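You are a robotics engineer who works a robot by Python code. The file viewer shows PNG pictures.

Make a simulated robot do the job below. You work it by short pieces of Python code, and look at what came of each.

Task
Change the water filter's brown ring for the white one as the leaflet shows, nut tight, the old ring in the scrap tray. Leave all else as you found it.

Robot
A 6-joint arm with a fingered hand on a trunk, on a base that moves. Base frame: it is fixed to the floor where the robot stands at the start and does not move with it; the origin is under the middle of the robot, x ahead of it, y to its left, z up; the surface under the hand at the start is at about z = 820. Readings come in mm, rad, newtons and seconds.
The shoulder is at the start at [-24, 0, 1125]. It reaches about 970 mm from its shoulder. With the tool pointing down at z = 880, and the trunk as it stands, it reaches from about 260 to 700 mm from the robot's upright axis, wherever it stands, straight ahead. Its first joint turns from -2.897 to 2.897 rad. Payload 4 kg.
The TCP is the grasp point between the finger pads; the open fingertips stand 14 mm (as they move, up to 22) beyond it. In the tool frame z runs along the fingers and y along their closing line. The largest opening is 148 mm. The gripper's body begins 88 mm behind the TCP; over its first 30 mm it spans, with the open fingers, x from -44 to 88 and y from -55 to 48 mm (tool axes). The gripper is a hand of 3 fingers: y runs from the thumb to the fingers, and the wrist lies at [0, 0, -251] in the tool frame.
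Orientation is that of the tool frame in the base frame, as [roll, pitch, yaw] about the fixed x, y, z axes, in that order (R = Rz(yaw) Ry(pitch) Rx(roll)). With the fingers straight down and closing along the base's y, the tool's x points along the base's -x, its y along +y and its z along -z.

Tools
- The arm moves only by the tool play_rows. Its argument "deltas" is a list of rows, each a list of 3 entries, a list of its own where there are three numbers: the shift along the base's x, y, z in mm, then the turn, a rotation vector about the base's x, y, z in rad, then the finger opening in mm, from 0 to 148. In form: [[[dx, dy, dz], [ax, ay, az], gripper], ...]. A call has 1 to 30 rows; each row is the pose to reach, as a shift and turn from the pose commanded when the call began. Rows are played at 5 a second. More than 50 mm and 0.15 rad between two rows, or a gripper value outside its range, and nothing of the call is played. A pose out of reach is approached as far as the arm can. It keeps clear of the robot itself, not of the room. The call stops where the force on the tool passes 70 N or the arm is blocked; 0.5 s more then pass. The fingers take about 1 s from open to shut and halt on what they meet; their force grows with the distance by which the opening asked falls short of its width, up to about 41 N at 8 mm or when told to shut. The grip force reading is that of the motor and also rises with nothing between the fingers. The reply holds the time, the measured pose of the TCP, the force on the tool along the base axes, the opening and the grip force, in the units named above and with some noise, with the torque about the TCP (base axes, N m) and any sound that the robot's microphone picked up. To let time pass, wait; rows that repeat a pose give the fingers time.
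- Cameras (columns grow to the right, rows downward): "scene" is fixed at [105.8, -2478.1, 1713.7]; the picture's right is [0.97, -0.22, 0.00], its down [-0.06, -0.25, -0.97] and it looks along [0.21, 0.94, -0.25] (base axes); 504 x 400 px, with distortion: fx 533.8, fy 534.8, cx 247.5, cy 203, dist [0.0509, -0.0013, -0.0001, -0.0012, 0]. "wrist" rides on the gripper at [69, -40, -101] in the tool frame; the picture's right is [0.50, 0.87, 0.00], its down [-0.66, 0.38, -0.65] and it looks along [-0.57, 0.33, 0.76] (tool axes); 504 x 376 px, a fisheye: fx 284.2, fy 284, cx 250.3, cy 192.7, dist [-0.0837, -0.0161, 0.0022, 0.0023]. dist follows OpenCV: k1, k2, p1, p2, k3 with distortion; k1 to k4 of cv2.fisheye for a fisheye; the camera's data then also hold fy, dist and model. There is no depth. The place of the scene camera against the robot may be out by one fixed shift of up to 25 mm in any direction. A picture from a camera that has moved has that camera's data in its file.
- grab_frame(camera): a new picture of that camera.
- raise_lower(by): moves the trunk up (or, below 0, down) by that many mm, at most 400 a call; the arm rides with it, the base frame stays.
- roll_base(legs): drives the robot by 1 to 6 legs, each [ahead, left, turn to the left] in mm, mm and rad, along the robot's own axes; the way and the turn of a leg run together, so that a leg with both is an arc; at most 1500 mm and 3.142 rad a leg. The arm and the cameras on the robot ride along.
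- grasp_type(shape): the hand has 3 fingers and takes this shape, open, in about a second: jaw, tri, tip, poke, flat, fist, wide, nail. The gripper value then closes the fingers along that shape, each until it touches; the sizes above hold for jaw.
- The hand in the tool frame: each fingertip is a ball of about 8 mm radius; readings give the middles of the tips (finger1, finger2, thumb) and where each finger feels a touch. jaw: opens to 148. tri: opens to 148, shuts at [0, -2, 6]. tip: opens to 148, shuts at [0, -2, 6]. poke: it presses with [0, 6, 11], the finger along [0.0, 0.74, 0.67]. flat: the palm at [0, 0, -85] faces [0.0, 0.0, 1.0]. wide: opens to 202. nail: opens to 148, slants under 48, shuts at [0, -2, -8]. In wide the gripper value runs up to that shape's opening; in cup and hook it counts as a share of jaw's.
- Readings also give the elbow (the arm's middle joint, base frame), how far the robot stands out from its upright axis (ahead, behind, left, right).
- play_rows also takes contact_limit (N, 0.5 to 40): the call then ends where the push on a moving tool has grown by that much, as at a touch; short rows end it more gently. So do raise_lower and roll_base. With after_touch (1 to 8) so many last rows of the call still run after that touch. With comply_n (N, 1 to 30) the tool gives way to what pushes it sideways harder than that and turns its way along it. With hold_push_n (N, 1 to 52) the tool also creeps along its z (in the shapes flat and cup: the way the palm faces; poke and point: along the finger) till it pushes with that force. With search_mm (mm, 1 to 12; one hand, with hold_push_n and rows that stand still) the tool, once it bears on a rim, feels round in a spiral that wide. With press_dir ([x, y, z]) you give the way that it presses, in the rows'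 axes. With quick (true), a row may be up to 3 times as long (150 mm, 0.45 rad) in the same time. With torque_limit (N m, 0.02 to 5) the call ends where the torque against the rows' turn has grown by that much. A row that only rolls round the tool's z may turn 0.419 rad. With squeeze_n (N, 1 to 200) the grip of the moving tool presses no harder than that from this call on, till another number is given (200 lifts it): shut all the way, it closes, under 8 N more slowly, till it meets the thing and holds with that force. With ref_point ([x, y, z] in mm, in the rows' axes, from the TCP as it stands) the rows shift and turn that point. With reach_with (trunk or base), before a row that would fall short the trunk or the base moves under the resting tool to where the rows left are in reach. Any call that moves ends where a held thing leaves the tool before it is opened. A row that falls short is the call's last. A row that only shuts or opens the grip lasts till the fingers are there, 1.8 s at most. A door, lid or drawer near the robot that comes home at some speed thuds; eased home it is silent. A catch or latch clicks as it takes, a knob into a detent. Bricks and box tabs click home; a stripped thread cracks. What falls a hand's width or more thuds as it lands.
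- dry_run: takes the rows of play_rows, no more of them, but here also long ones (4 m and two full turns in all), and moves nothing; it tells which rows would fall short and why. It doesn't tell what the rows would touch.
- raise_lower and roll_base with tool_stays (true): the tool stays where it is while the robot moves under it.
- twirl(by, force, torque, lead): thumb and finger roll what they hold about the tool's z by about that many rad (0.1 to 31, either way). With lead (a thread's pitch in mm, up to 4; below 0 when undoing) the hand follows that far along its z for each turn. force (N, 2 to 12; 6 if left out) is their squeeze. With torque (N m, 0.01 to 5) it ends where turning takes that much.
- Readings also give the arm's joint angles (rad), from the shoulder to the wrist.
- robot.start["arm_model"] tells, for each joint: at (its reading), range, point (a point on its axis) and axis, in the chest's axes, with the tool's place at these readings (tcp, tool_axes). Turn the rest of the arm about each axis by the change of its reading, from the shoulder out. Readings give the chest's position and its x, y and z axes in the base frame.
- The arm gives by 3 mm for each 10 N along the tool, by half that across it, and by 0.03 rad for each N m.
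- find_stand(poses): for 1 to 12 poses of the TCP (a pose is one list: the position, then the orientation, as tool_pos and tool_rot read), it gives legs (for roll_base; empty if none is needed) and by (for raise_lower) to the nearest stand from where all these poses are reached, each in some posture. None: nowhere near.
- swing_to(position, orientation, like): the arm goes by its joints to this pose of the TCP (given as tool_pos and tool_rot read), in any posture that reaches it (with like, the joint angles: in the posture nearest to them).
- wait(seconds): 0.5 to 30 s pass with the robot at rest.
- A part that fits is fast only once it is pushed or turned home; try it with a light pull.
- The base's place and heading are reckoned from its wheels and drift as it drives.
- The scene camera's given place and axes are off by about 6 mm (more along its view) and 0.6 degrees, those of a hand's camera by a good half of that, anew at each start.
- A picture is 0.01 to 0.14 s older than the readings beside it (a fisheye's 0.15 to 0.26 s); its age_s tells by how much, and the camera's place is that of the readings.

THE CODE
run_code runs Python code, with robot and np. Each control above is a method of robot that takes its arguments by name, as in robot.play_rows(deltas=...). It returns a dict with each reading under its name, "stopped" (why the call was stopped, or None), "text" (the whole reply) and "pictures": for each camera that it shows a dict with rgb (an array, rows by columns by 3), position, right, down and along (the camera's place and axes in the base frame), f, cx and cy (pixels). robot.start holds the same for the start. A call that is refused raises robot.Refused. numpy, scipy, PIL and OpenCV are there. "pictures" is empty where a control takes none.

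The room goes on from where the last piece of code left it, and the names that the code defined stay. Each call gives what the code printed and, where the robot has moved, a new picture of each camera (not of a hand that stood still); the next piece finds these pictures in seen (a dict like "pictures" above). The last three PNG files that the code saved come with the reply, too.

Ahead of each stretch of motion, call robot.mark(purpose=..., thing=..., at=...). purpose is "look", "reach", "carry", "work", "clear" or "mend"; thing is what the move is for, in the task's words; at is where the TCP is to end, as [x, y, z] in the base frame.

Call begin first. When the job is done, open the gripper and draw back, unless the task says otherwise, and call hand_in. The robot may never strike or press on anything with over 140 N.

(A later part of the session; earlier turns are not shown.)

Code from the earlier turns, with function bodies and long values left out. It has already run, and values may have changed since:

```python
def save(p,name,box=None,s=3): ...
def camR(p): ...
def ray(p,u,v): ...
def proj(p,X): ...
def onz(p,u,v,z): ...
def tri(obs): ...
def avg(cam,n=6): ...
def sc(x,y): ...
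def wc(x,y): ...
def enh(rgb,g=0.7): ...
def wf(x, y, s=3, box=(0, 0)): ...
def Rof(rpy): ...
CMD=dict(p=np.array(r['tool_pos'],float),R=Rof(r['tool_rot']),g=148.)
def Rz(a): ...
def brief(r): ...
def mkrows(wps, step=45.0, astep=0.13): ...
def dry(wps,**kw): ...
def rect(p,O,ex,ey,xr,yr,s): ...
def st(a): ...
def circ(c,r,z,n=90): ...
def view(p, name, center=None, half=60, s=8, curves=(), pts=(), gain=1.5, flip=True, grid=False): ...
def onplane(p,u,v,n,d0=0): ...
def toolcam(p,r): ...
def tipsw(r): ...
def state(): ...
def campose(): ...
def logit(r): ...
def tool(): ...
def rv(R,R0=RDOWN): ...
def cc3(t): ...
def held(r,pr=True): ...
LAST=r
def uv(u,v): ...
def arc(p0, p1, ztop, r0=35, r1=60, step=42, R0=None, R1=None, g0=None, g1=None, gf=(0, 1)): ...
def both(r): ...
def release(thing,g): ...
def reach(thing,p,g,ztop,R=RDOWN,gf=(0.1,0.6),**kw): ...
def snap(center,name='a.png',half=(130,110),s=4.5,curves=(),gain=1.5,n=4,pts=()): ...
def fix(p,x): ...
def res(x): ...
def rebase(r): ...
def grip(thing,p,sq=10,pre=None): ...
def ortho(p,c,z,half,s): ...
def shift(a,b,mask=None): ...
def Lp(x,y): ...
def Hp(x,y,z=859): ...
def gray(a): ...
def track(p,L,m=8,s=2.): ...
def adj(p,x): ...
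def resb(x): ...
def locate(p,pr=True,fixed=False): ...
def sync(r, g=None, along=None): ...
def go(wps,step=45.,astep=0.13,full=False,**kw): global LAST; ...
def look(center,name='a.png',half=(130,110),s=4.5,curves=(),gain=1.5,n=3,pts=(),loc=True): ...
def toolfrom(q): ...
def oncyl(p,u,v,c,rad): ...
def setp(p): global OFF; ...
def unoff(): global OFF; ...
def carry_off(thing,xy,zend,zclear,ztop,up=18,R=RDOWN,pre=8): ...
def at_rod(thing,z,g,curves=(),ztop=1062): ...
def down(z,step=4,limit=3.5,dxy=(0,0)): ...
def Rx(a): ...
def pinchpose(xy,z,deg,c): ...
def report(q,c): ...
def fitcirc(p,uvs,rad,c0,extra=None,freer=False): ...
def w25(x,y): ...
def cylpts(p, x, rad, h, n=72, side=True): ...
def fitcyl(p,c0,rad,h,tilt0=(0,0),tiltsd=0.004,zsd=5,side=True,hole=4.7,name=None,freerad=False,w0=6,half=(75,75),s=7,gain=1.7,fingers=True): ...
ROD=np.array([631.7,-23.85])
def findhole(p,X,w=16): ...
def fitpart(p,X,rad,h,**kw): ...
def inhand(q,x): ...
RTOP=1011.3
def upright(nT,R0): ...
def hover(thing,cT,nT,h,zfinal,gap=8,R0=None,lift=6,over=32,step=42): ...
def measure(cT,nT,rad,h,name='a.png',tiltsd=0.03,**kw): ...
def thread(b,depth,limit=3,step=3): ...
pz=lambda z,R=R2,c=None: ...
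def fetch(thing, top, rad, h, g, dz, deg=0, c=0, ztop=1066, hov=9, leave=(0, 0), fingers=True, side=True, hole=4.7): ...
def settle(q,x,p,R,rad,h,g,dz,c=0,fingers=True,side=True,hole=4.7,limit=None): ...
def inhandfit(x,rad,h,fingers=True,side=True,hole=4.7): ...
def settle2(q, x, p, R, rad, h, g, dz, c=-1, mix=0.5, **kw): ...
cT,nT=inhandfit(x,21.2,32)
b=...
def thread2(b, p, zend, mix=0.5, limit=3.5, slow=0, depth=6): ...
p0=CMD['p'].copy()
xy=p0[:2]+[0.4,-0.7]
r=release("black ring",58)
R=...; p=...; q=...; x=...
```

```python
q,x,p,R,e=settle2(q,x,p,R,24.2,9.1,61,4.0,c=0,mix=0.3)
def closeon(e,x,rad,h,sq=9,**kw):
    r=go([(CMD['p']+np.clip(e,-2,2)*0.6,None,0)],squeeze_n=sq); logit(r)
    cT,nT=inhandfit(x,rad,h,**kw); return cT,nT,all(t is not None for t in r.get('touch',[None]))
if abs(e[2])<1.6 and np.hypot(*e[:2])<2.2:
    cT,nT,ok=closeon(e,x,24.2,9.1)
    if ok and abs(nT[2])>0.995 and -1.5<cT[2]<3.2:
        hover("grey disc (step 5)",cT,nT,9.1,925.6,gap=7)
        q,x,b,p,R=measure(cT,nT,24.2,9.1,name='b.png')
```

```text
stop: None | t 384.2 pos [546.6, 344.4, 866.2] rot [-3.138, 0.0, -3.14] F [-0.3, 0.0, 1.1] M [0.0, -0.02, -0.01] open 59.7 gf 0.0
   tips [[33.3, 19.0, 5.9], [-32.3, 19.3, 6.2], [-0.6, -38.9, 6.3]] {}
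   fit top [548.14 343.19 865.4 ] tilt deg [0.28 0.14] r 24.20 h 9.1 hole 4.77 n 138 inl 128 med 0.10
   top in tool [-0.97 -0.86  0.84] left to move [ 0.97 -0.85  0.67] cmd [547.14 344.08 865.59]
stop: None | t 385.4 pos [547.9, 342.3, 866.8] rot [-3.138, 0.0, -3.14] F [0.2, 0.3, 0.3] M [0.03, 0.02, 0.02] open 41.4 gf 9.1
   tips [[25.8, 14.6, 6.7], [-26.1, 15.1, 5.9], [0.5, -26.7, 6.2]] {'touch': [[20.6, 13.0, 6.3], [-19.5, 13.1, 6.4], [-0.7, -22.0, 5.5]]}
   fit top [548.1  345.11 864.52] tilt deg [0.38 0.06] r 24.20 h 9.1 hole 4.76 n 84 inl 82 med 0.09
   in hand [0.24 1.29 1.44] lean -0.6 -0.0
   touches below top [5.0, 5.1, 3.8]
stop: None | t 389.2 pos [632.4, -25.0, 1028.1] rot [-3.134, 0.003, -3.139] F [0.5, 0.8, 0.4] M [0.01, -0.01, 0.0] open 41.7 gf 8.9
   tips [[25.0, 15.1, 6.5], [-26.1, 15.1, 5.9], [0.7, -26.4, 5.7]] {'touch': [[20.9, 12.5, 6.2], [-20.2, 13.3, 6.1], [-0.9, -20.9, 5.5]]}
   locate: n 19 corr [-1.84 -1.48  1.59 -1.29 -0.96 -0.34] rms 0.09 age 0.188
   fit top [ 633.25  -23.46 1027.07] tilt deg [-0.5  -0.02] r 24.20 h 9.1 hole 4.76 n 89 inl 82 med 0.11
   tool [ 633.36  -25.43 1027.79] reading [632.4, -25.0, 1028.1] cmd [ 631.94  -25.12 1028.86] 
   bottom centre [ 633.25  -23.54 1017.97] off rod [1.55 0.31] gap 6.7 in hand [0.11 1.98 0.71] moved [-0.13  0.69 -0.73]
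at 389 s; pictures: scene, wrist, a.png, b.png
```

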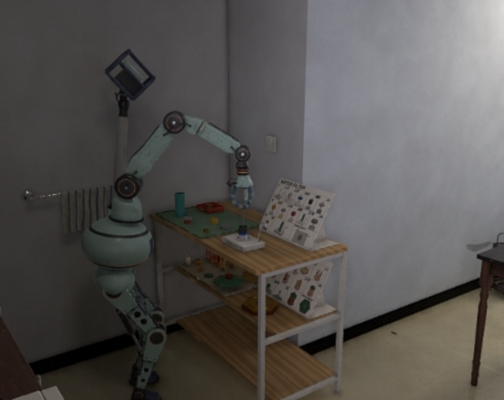

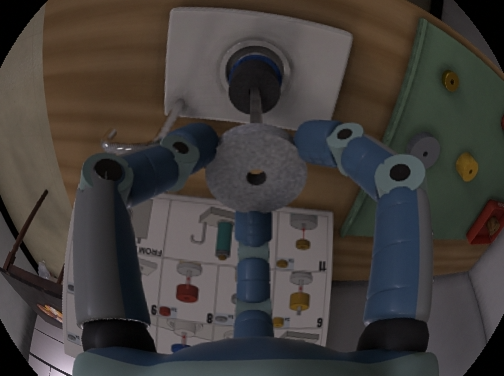

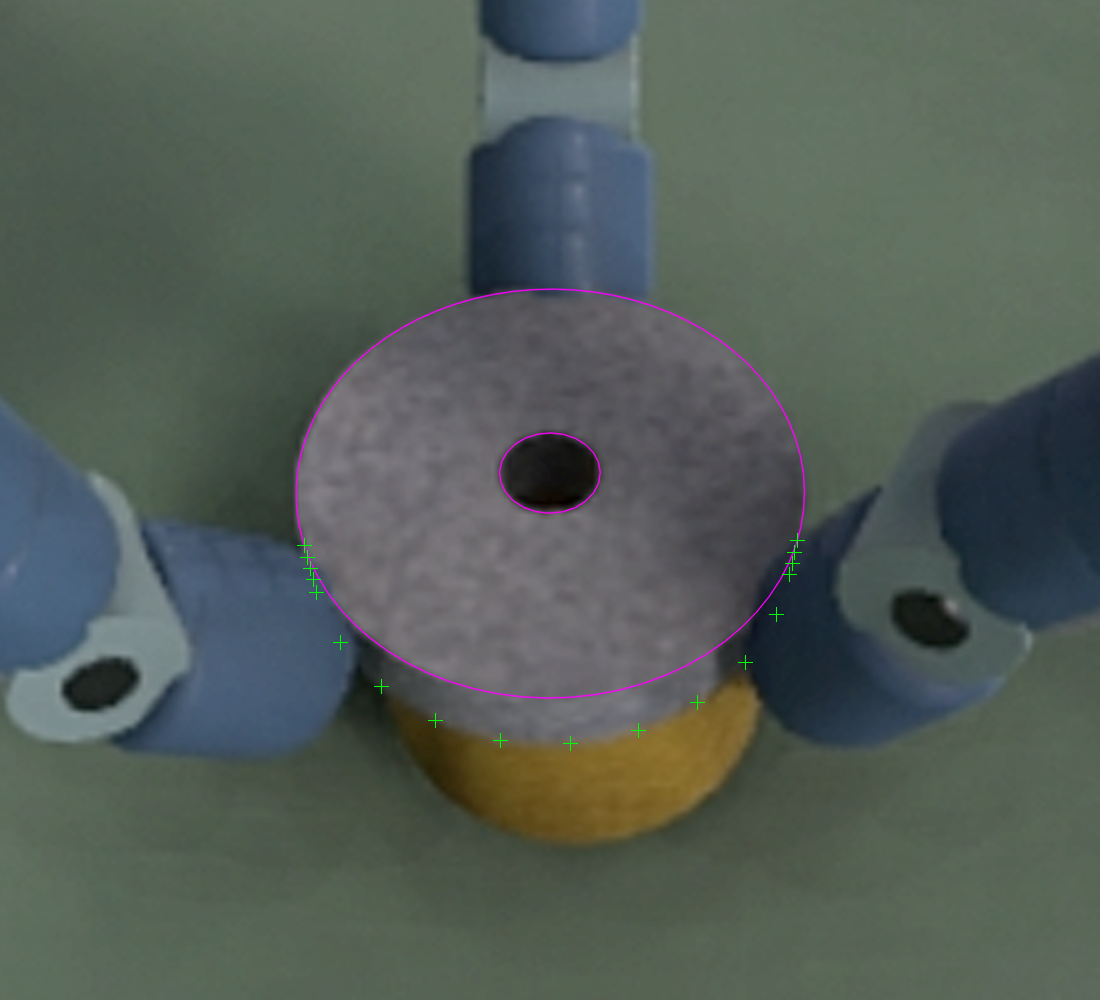

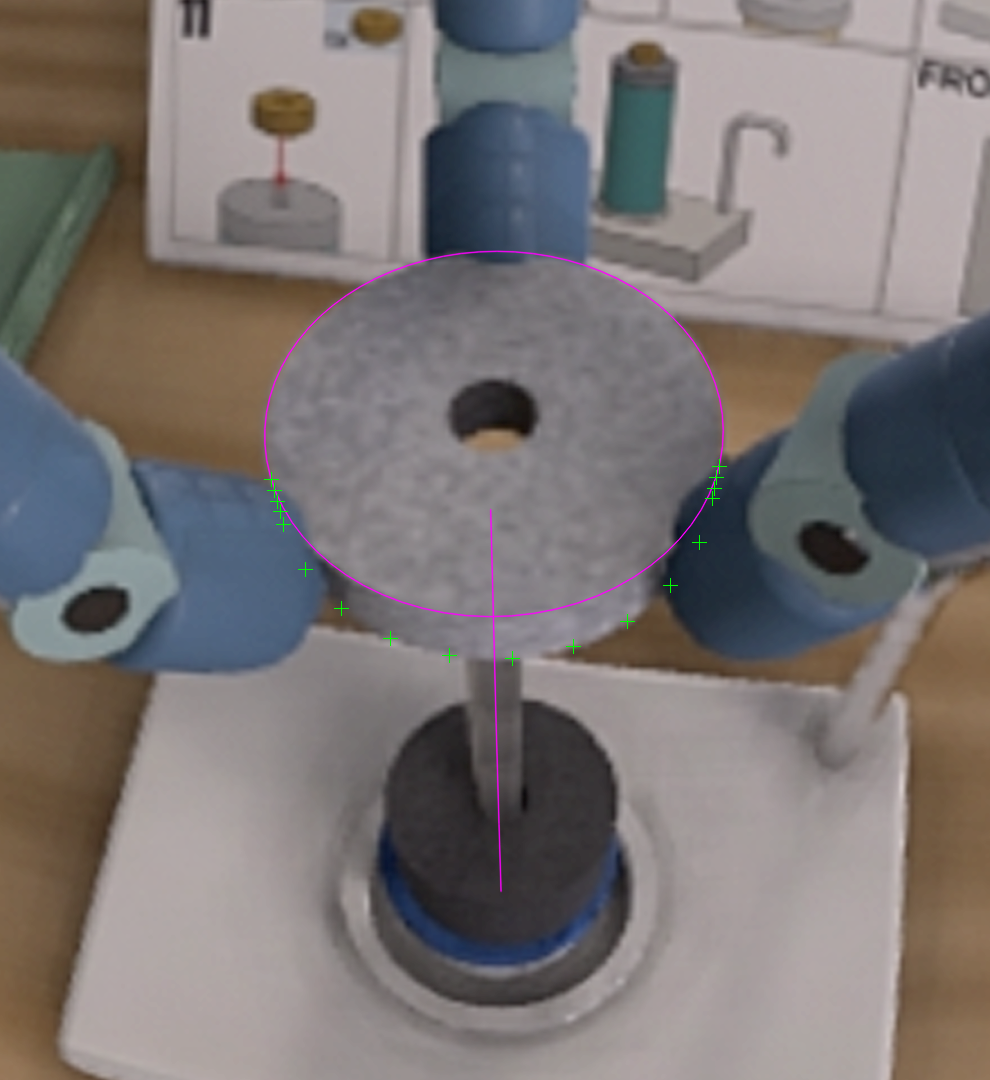

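```python
b2=b+[0,0.15,0]
r=thread2(b2,p,926.6,mix=0.7,limit=4.5,slow=6)
q=locate(avg('wrist',4)); p,R=report(q,0)
x=fitcyl(q,p+R@cT,24.2,9.1,tiltsd=0.03,zsd=2,w0=3,hole=None,name='a.png',half=(110,110),s=4.5)
```

```text
correction [-0.89 -0.53]
stop: stopped in row 7: the force on the tool changed by as much as was asked; the commanded pose now lies on the row's line, as far along as the tool got | t 391.4 pos [632.9, -24.3, 1008.8] rot [-3.134, 0.003, -3.139] F [0.3, 0.2, 0.3] M [-0.02, 0.02, -0.02] open 40.5 gf 9.3
   tips [[25.0, 13.7, 6.4], [-25.1, 14.1, 6.1], [0.5, -25.9, 4.5]] {'touch': [[19.5, 13.5, 5.6], [-20.9, 11.3, 6.3], [-0.3, -22.8, 4.5]]}
   locate: n 18 corr [-0.28 -0.07 -1.53 -2.14 -2.65 -0.62] rms 0.11 age 0.196
vision [ 632.16  -24.75 1008.09] [ 1.77 -3.87  1.7 ] readings [ 632.51  -24.36 1009.16] cmd [ 631.05  -25.65 1008.8 ]
rod top in tool [ 0.44  0.87 -3.21] | at palm edge [  0.06   0.15 -93.  ] | at tips [0.48 0.94 5.5 ]
tips [[607.2, -11.1, 1001.5], [657.3, -10.7, 1002.0], [631.7, -50.7, 1003.8]]
   fit top [ 632.31  -23.97 1007.28] tilt deg [-0.43 -0.04] r 24.20 h 9.3 hole 4.70 n 67 inl 61 med 0.10
at 391 s; pictures: scene, wrist, a.png
```

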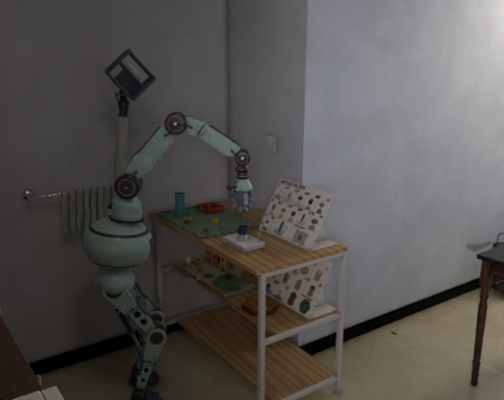

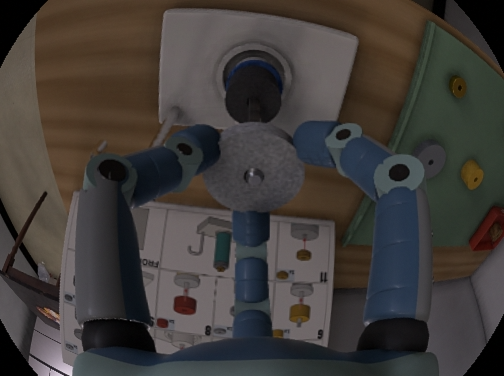

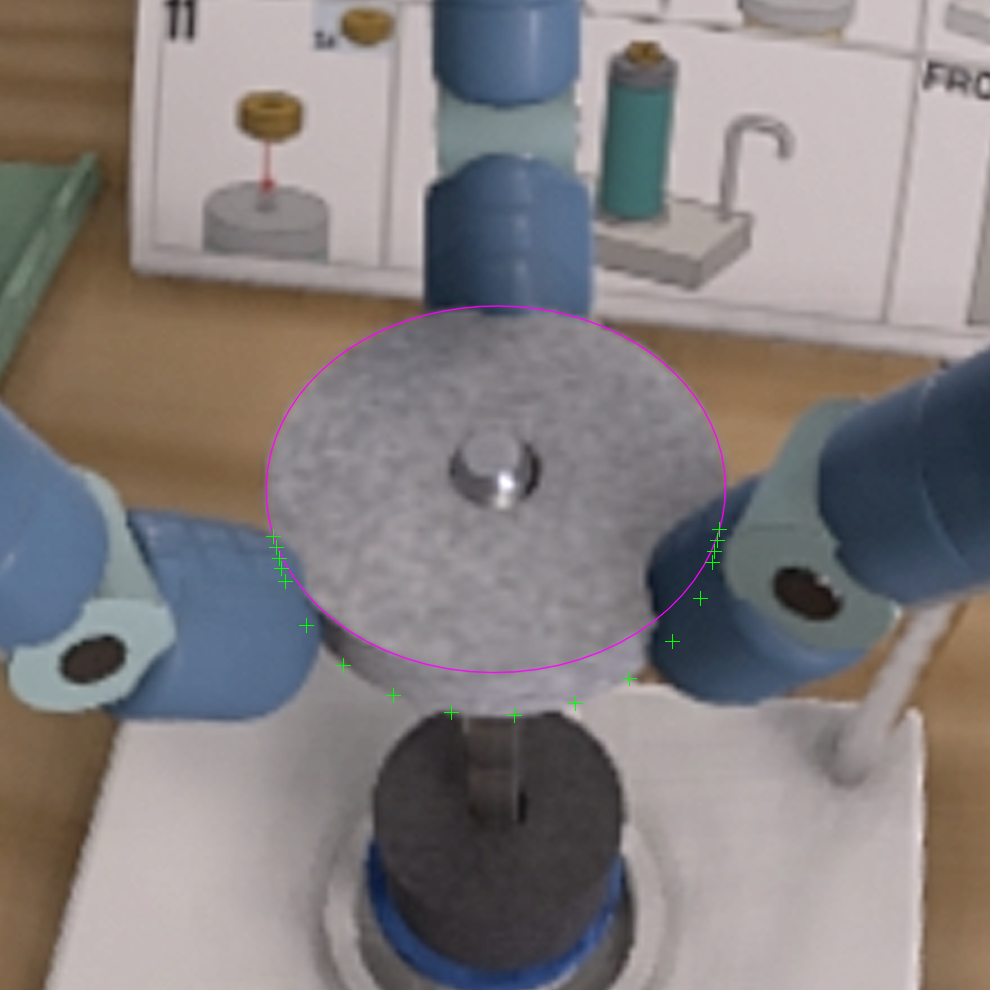

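```python
cT,nT=inhand(q,x); print(cT)
p0=CMD['p'].copy(); xy=p0[:2]+[0.0,0.5]
r=go([([*xy,p0[2]-3],None,None,4),([*xy,932],None,None,5),([*xy,926.2],None,None,2.5)],contact_limit=6); logit(r)
q=locate(avg('wrist',4)); p,R=report(q,0)
x=fitcyl(q,p+R@cT,24.2,9.1,tiltsd=0.03,zsd=2,w0=3,hole=None,name='a.png',half=(110,110),s=4.5)
```

```text
[-0.14  0.78  0.81]
stop: None | t 395.7 pos [631.7, -22.8, 925.7] rot [-3.134, 0.003, -3.139] F [1.1, -1.3, 0.4] M [-0.01, -0.01, 0.03] open 40.1 gf 8.9
   tips [[23.1, 15.2, 5.5], [-23.9, 15.3, 4.3], [0.5, -25.9, 4.5]] {'touch': [[19.6, 13.8, 5.0], [-19.1, 14.7, 5.5], [-0.1, -21.9, 5.4]]}
   locate: n 12 corr [-1.38 -0.65 -1.55 -2.11 -1.43 -1.45] rms 0.22 age 0.193
vision [631.58 -23.9  925.39] [ 1.3  -3.16  1.32] readings [632.23 -22.86 926.31] cmd [631.05 -25.15 926.2 ]
rod top in tool [ -0.42  -0.68 -85.9 ] | at palm edge [ -0.44  -0.74 -93.  ] | at tips [-0.1  0.1  5.5]
tips [[608.5, -8.8, 919.7], [655.5, -8.6, 921.0], [631.1, -49.8, 921.1]]
   fit top [631.41 -22.9  925.44] tilt deg [ 0.13 -0.02] r 24.20 h 9.1 hole 4.70 n 59 inl 56 med 0.10
at 396 s; pictures: scene, wrist, a.png
```

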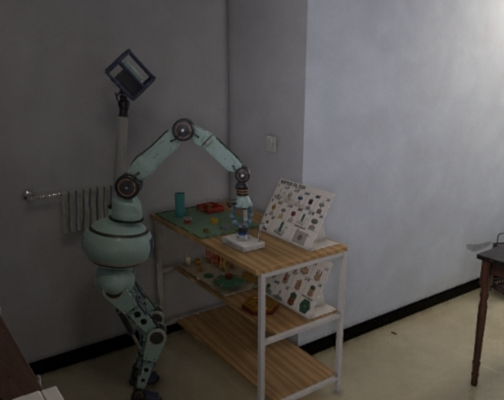

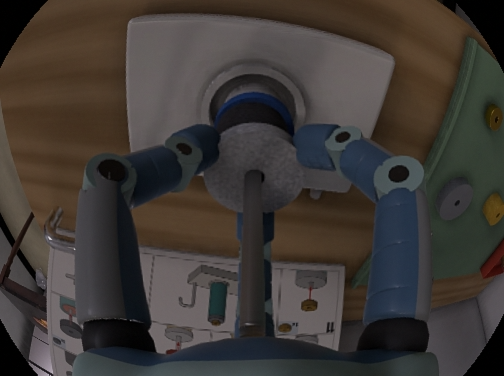

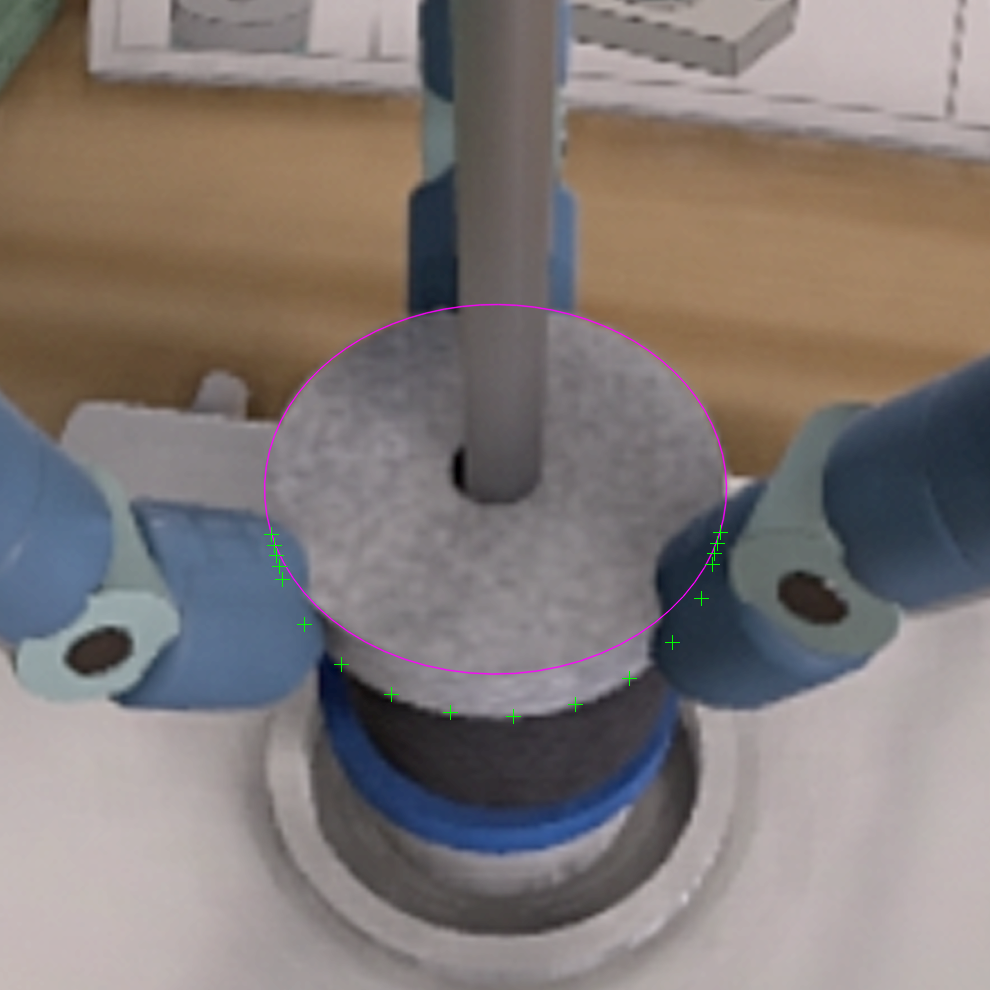

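```python
r=release("grey disc (step 5)",62); logit(r)
if not any(t is not None for t in (r.get('touch') or [])):
    q,x,p,R=fetch("yellow ring",np.array([547.0,342.8,854.5]),21.2,25.5,64,7)
    if np.hypot(*(x[:2]-p[:2]))<5:
        q,x,p,R,e=settle2(q,x,p,R,21.2,25.5,56,7,c=0,mix=0.3)
```

```text
stop: None | t 396.9 pos [631.8, -22.6, 925.5] rot [-3.134, 0.003, -3.139] F [-0.7, -0.6, 0.6] M [0.03, -0.01, 0.03] open 63.6 gf 0.0
   tips [[34.1, 20.0, 5.0], [-34.1, 20.6, 5.5], [0.4, -39.2, 5.5]] {'mean force': [0.01, -0.15, 0.5]}
stop: None | t 401.2 pos [547.3, 342.6, 861.7] rot [-3.136, -0.002, -3.14] F [-0.6, -0.9, -0.2] M [0.01, -0.02, 0.0] open 61.9 gf 0.1
   tips [[35.5, 19.4, 6.2], [-33.9, 20.1, 5.1], [0.0, -39.7, 5.7]] {}
   fit top [547.65 343.02 854.83] tilt deg [0.11 0.24] r 21.20 h 26.3 hole 4.77 n 145 inl 143 med 0.07
   tool [547.42 343.03 861.21] cmd [547.  342.8 862. ] top in tool [-0.24  0.01  6.38]
stop: None | t 402.1 pos [546.1, 342.5, 853.6] rot [-3.136, -0.002, -3.14] F [-0.4, 0.1, 0.0] M [0.0, 0.01, -0.02] open 55.2 gf 0.1
   tips [[31.3, 16.7, 6.2], [-31.5, 17.4, 5.7], [0.0, -35.9, 6.1]] {}
   fit top [545.19 342.96 854.02] tilt deg [0.19 0.28] r 21.20 h 26.4 hole 4.75 n 138 inl 133 med 0.07
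   top in tool [-0.04 -0.36 -0.79] left to move [ 0.04 -0.36 -0.71] cmd [547.33 342.77 853.99]
at 402 s; pictures: scene, wrist, a.png
```

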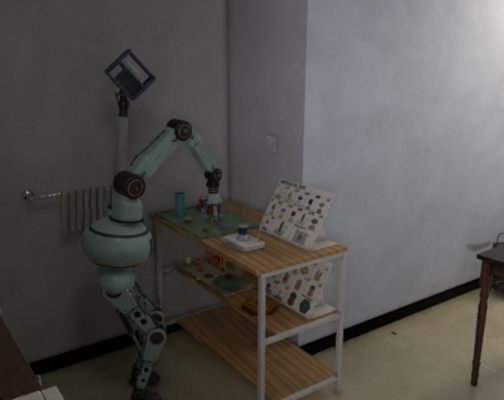

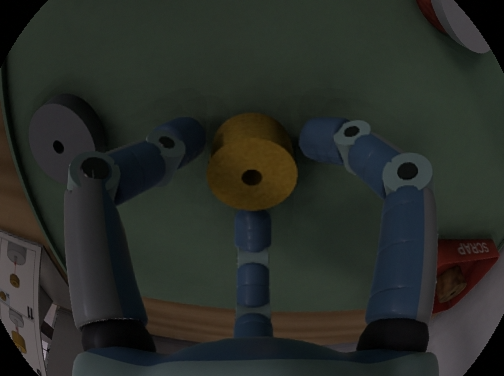

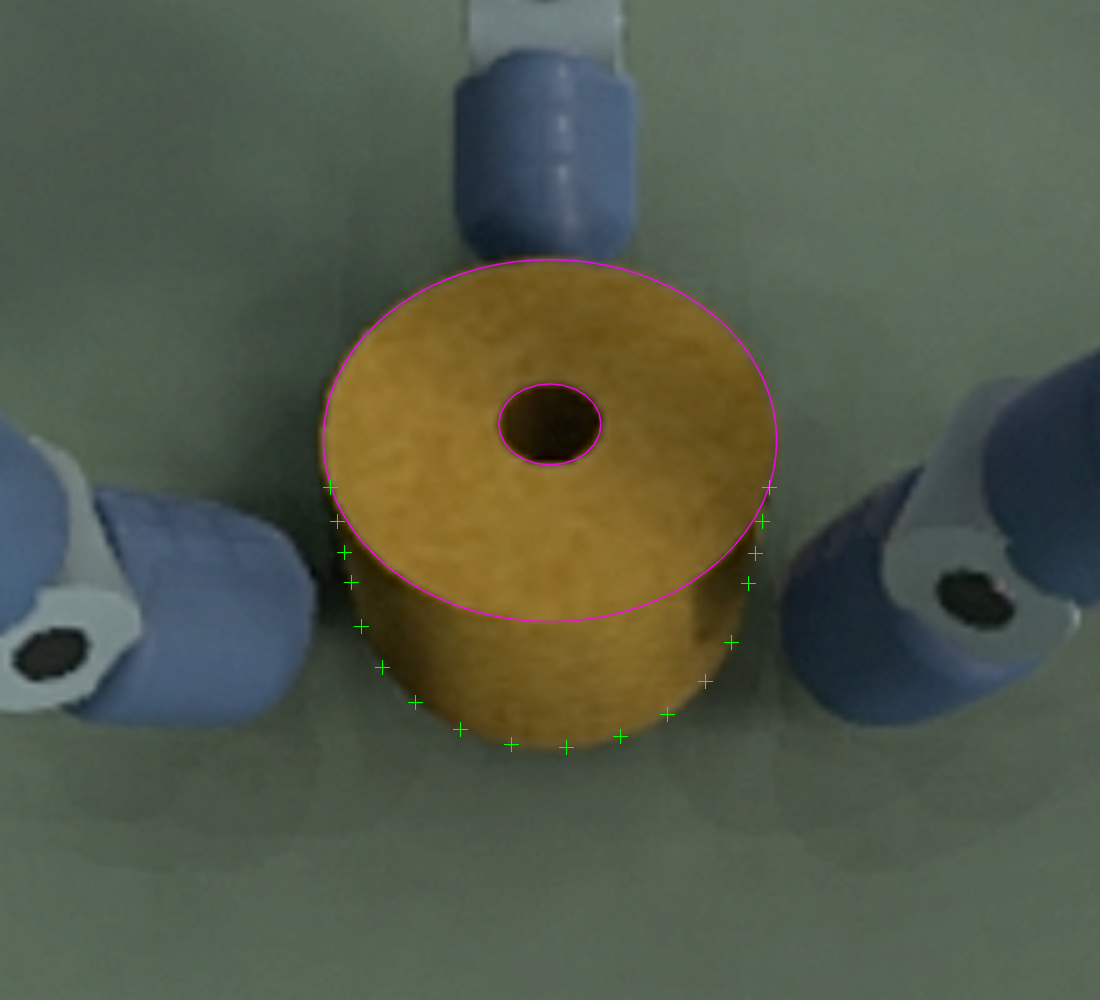

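```python
cT,nT,ok=closeon(e*0.5,x,21.2,26.3,sq=10)
if ok and abs(nT[2])>0.995:
    hover("yellow ring",cT,nT,26.3,951.7,gap=7)
    q,x,b,p,R=measure(cT,nT,21.2,26.3,name='b.png')
```

```text
stop: None | t 403.4 pos [546.2, 342.6, 853.8] rot [-3.136, -0.002, 3.141] F [-0.4, -0.6, 0.1] M [-0.06, 0.01, -0.03] open 37.3 gf 9.8
   tips [[23.1, 12.7, 5.2], [-23.9, 14.2, 5.6], [0.3, -24.8, 6.3]] {'touch': [[17.2, 11.7, 6.2], [-17.6, 11.8, 5.7], [-0.1, -18.6, 5.8]]}
   fit top [545.95 344.66 853.98] tilt deg [0.12 0.42] r 21.20 h 26.2 hole 4.79 n 108 inl 108 med 0.07
   in hand [-0.67  1.24 -0.62] lean -0.4 -0.2
   touches below top [6.9, 6.3, 6.3]
stop: None | t 407.5 pos [629.7, -25.9, 1043.5] rot [-3.134, 0.003, -3.139] F [0.3, 0.6, -0.3] M [-0.02, 0.02, 0.03] open 37.2 gf 9.6
   tips [[22.0, 12.7, 4.3], [-22.7, 14.5, 5.3], [-0.3, -23.6, 5.1]] {'touch': [[16.9, 12.6, 5.5], [-18.0, 11.5, 4.7], [-0.7, -19.1, 5.4]]}
   locate: n 18 corr [ 0.37  0.04 -0.33  0.45 -0.25 -0.25] rms 0.12 age 0.176
   fit top [ 631.27  -24.17 1046.55] tilt deg [-0.32  0.13] r 21.20 h 26.4 hole 4.82 n 95 inl 90 med 0.09
   tool [ 630.33  -26.24 1044.96] reading [629.7, -25.9, 1043.5] cmd [ 631.03  -25.09 1043.98] 
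   bottom centre [ 631.21  -24.32 1020.25] off rod [-0.49 -0.47] gap 9.0 in hand [-0.96  2.05 -1.6 ] moved [-0.29  0.82 -0.98]
at 408 s; pictures: scene, wrist, a.png, b.png
```

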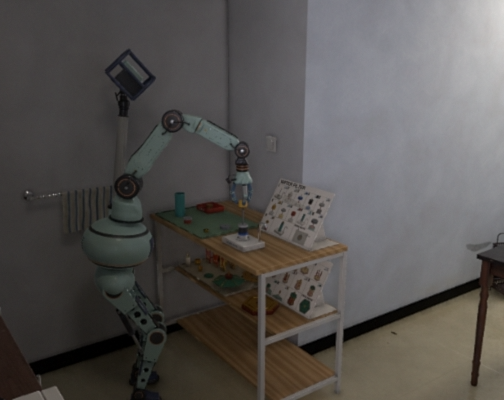

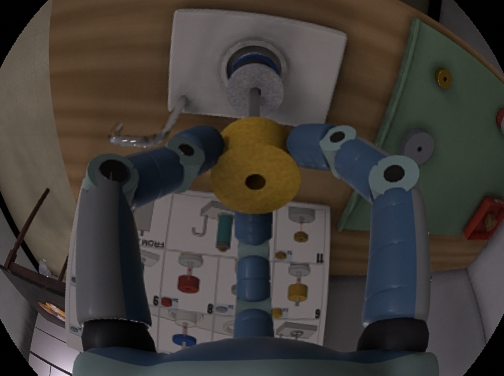

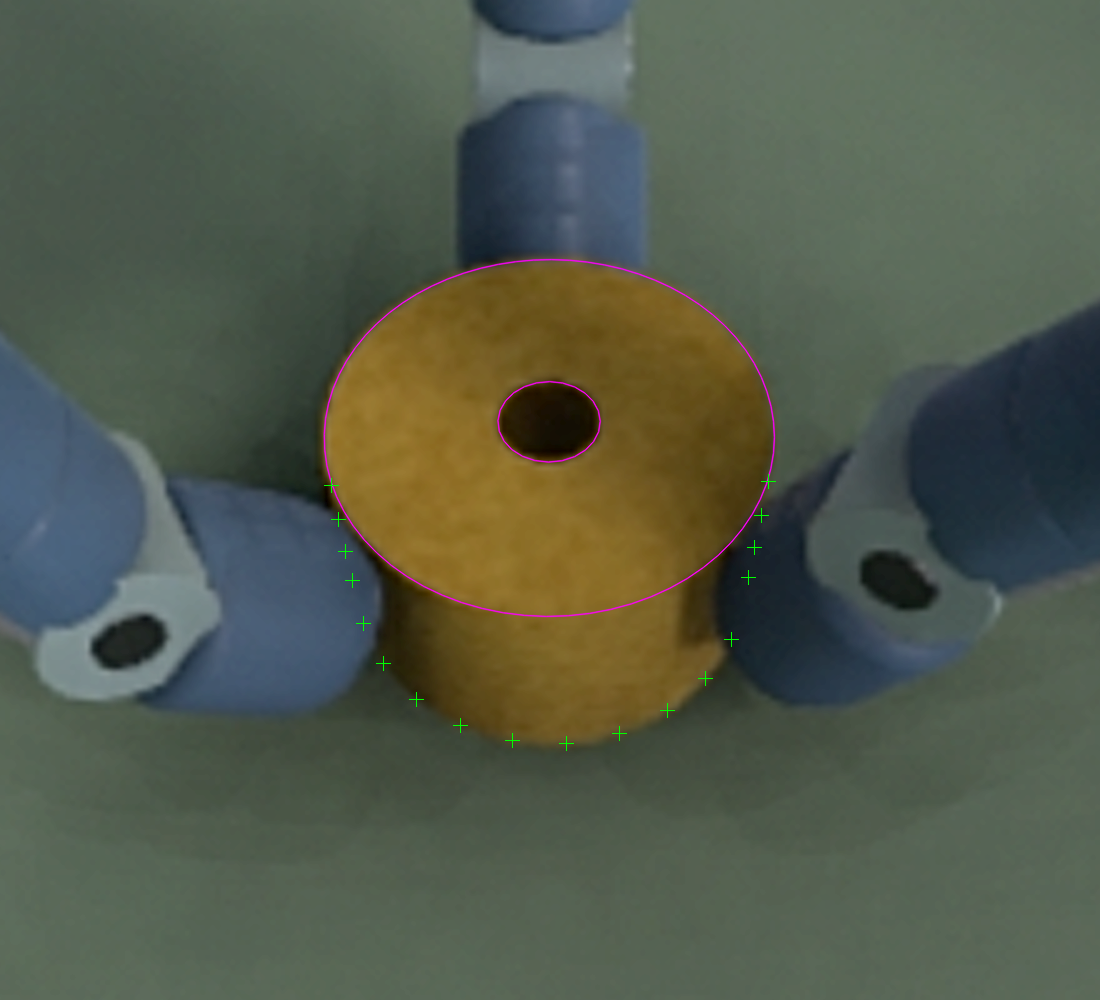

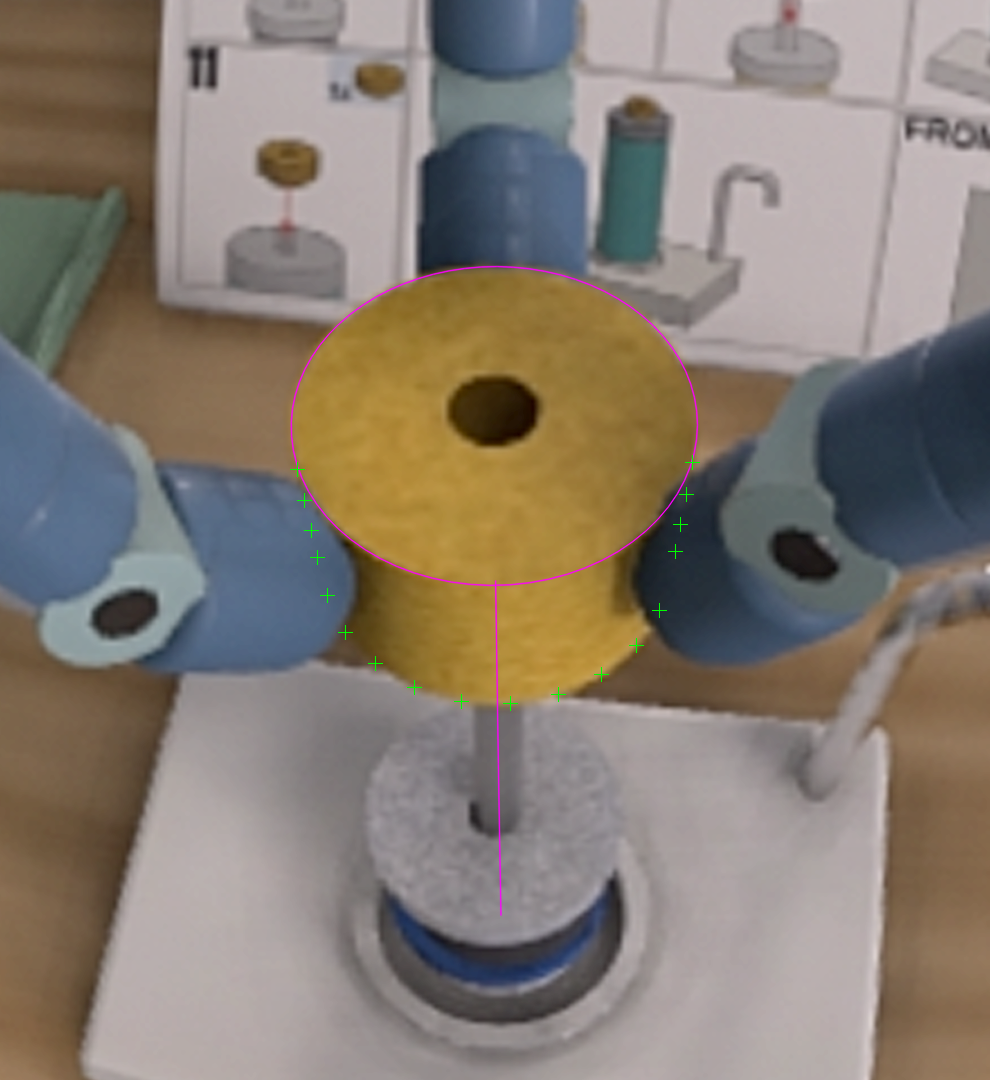

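```python
def ease(b,p,cT,nT,rad,h,gapto=2.2,mix=0.8,bias=(0.4,0.5),**kw):
    d=(ROD-b[:2])+mix*((p-CMD['p'])[:2]-np.array(bias)); p0=CMD['p'].copy(); gap=b[2]-RTOP
    dz=-(gap-gapto)+mix*(p-CMD['p'])[2]; print('   ease',d,dz)
    r=go([(p0+[d[0],d[1],dz*0.5],None,None),(p0+[d[0],d[1],dz*0.85],None,None),(p0+[d[0],d[1],dz],None,None)]); logit(r)
    return measure(cT,nT,rad,h,name='b.png',**kw)
def slide(b,zend,limit=5,slow=6,k=0.8,step=5):
    d=(ROD-b[:2])*k; p0=CMD['p'].copy(); gap=b[2]-RTOP; xy=p0[:2]+d
    w=[([*xy,p0[2]-0.4*gap],None,None,5),([*xy,p0[2]-gap-5],None,None,3),([*xy,zend+slow],None,None,step),([*xy,zend],None,None,2.5)]
    r=go(w,contact_limit=limit); logit(r); return r
def seated(rad,h,**kw):
    q=locate(avg('wrist',4)); p,R=report(q,0)
    x=fitcyl(q,p+R@cT,rad,h,tiltsd=0.03,zsd=2,w0=3,hole=None,name='a.png',half=(110,110),s=4.5,**kw); return q,x,p,R
cT,nT=inhand(q,x)
q,x,b,p,R=ease(b,p,cT,nT,21.2,26.3)
cT,nT=inhand(q,x)
if np.hypot(*(b[:2]-ROD))<1.6:
    r=slide(b,951.7+cT[2]-1.5); q,x,p,R=seated(21.2,26.3)
```

```text
ease [-0.4  -0.85] -5.967379760039739
stop: None | t 408.4 pos [630.2, -25.9, 1038.4] rot [-3.134, 0.003, -3.139] F [0.5, 0.1, -0.3] M [0.02, -0.03, 0.01] open 37.2 gf 10.1
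   tips [[22.0, 12.7, 4.3], [-22.7, 14.5, 5.3], [-0.3, -23.6, 5.1]] {'touch': [[16.8, 12.1, 5.3], [-18.6, 11.5, 4.7], [0.1, -18.6, 4.5]]}
   locate: n 17 corr [ 0.37  0.14 -0.54 -0.64 -1.21 -0.94] rms 0.07 age 0.192
   fit top [ 631.73  -24.45 1039.65] tilt deg [-0.44  0.22] r 21.20 h 26.3 hole 4.82 n 99 inl 94 med 0.09
   tool [ 630.84  -26.49 1038.  ] reading [630.2, -25.9, 1038.4] cmd [ 630.64  -25.94 1038.02] 
   bottom centre [ 631.62  -24.65 1013.35] off rod [-0.08 -0.8 ] gap 2.1 in hand [-0.9   2.03 -1.67] moved [ 0.06 -0.03 -0.07]
stop: None | t 413.4 pos [631.0, -25.5, 951.2] rot [-3.134, 0.003, -3.139] F [-1.0, -1.2, 2.5] M [-0.01, 0.01, 0.01] open 36.6 gf 10.1
   tips [[22.0, 12.7, 4.3], [-23.4, 13.0, 4.9], [-0.3, -23.7, 5.8]] {'touch': [[16.8, 12.3, 5.0], [-18.5, 12.2, 5.2], [0.2, -19.1, 5.7]]}
   locate: n 13 corr [ 0.11  0.49 -1.61 -0.01 -2.04 -0.42] rms 0.1 age 0.188
vision [631.65 -25.54 949.45] [-2.   -2.47  1.53] readings [631.16 -25.75 951.06] cmd [630.7  -25.3  948.53]
rod top in tool [ -0.39   1.16 -61.86] | at palm edge [ -0.56   0.89 -93.  ] | at tips [-0.02  1.73  5.5 ]
tips [[609.7, -12.9, 944.9], [655.1, -12.5, 944.6], [632.0, -49.3, 943.9]]
   fit top [632.5  -23.52 951.26] tilt deg [ 0.05 -0.01] r 21.20 h 26.4 hole 4.70 n 79 inl 77 med 0.08
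at 413 s; pictures: scene, wrist, b.png, a.png
```

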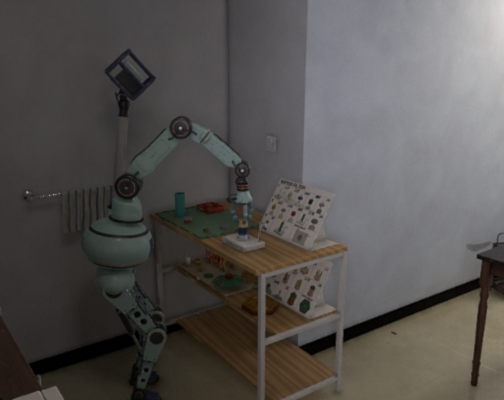

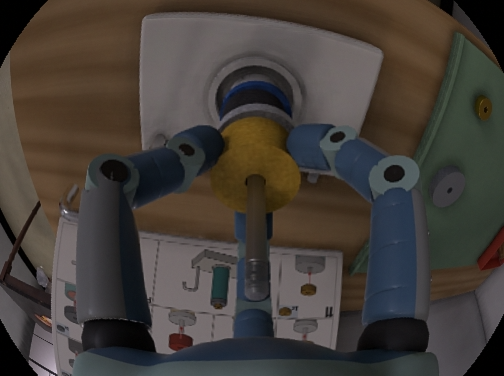

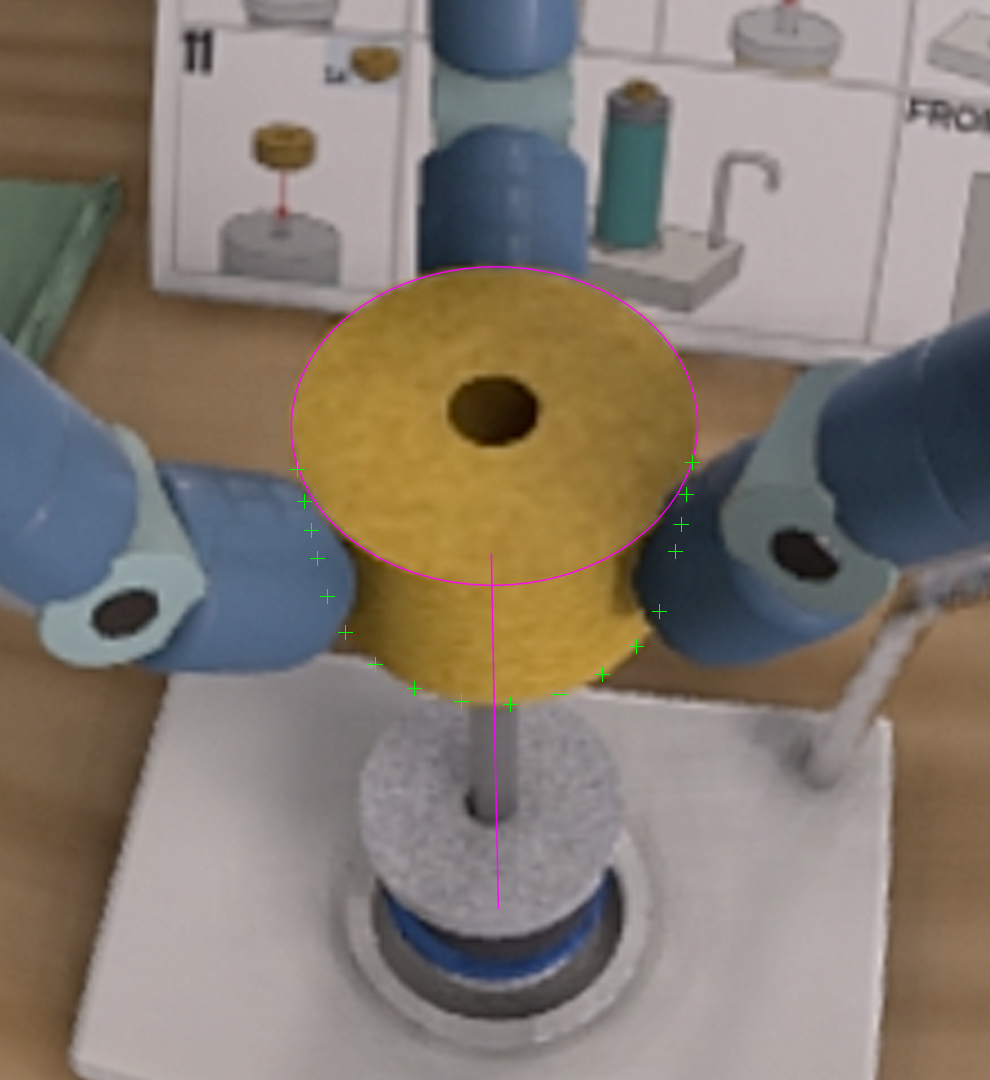

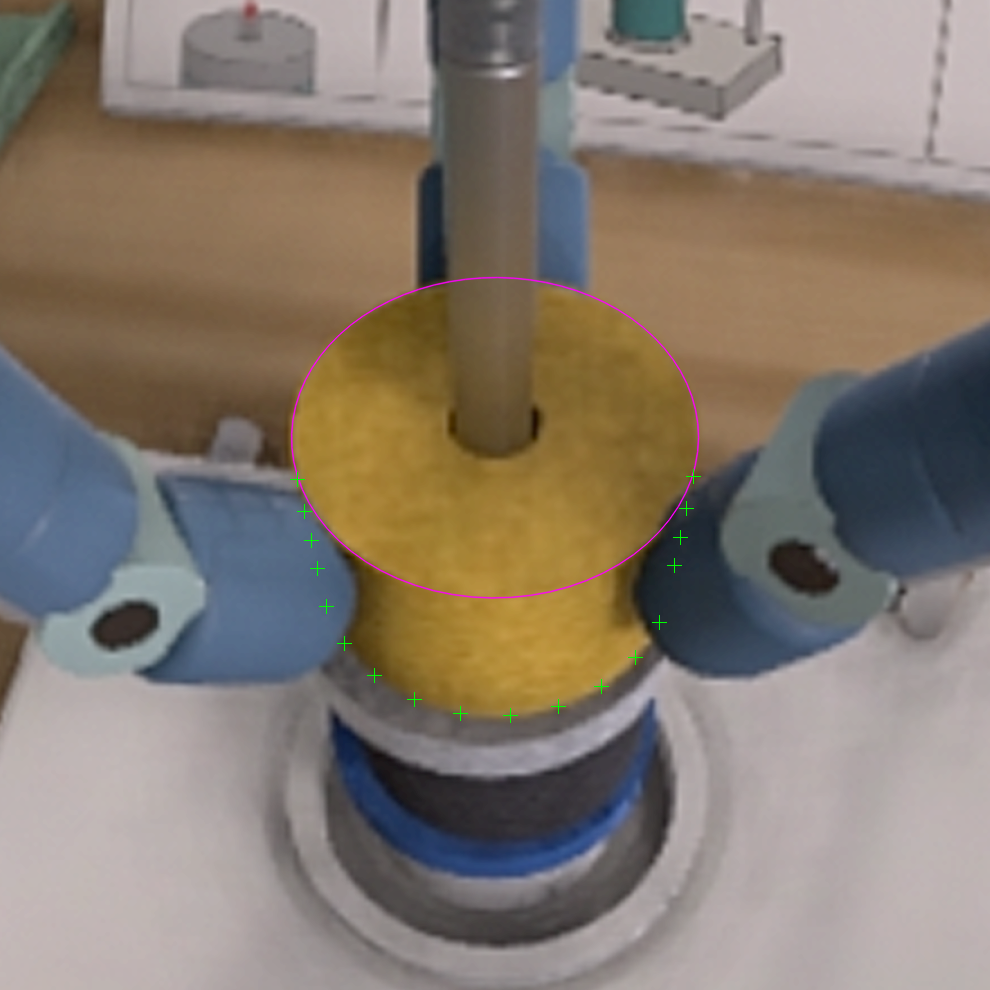

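```python
r=release("yellow ring",58); logit(r)
if not any(t is not None for t in (r.get('touch') or [])):
    q,x,p,R=fetch("grey disc (step 7)",np.array([404.6,376.6,859.5]),24.2,9.1,68,4.0)
    if np.hypot(*(x[:2]-p[:2]))<5:
        q,x,p,R,e=settle2(q,x,p,R,24.2,9.1,61,4.0,c=0.5,mix=0.3)
```

```text
stop: None | t 414.5 pos [631.0, -25.0, 949.8] rot [-3.134, 0.003, -3.139] F [0.1, -0.7, 0.0] M [-0.01, 0.02, -0.02] open 59.7 gf 0.0
   tips [[32.6, 19.1, 6.2], [-32.3, 18.8, 6.5], [0.1, -36.9, 5.9]] {'mean force': [-0.38, -0.58, 1.04]}
stop: None | t 419.0 pos [405.7, 377.8, 869.2] rot [3.141, 0.0, -3.142] F [-0.2, -0.8, 0.3] M [0.03, 0.01, -0.01] open 68.3 gf 0.1
   tips [[34.3, 20.7, 5.7], [-35.4, 21.5, 4.3], [0.3, -41.7, 5.5]] {}
   fit top [404.86 374.72 861.39] tilt deg [0.04 0.01] r 24.20 h 9.2 hole 4.77 n 127 inl 126 med 0.07
   tool [404.55 376.15 869.8 ] cmd [404.6 376.6 870. ] top in tool [-0.32 -1.43  8.4 ]
stop: None | t 420.0 pos [404.7, 375.9, 861.9] rot [3.141, 0.0, -3.142] F [-0.5, -0.3, 0.5] M [-0.01, -0.03, 0.01] open 59.4 gf 0.1
   tips [[32.9, 19.0, 5.7], [-33.6, 19.1, 6.0], [-0.4, -37.9, 6.5]] {}
   fit top [406.15 375.87 859.89] tilt deg [ 0.12 -0.01] r 24.20 h 9.3 hole 4.77 n 118 inl 116 med 0.07
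   top in tool [0.19 0.68 1.62] left to move [-0.19  0.18 -0.12] cmd [405.13 374.88 862.91]
at 420 s; pictures: scene, wrist, a.png
```

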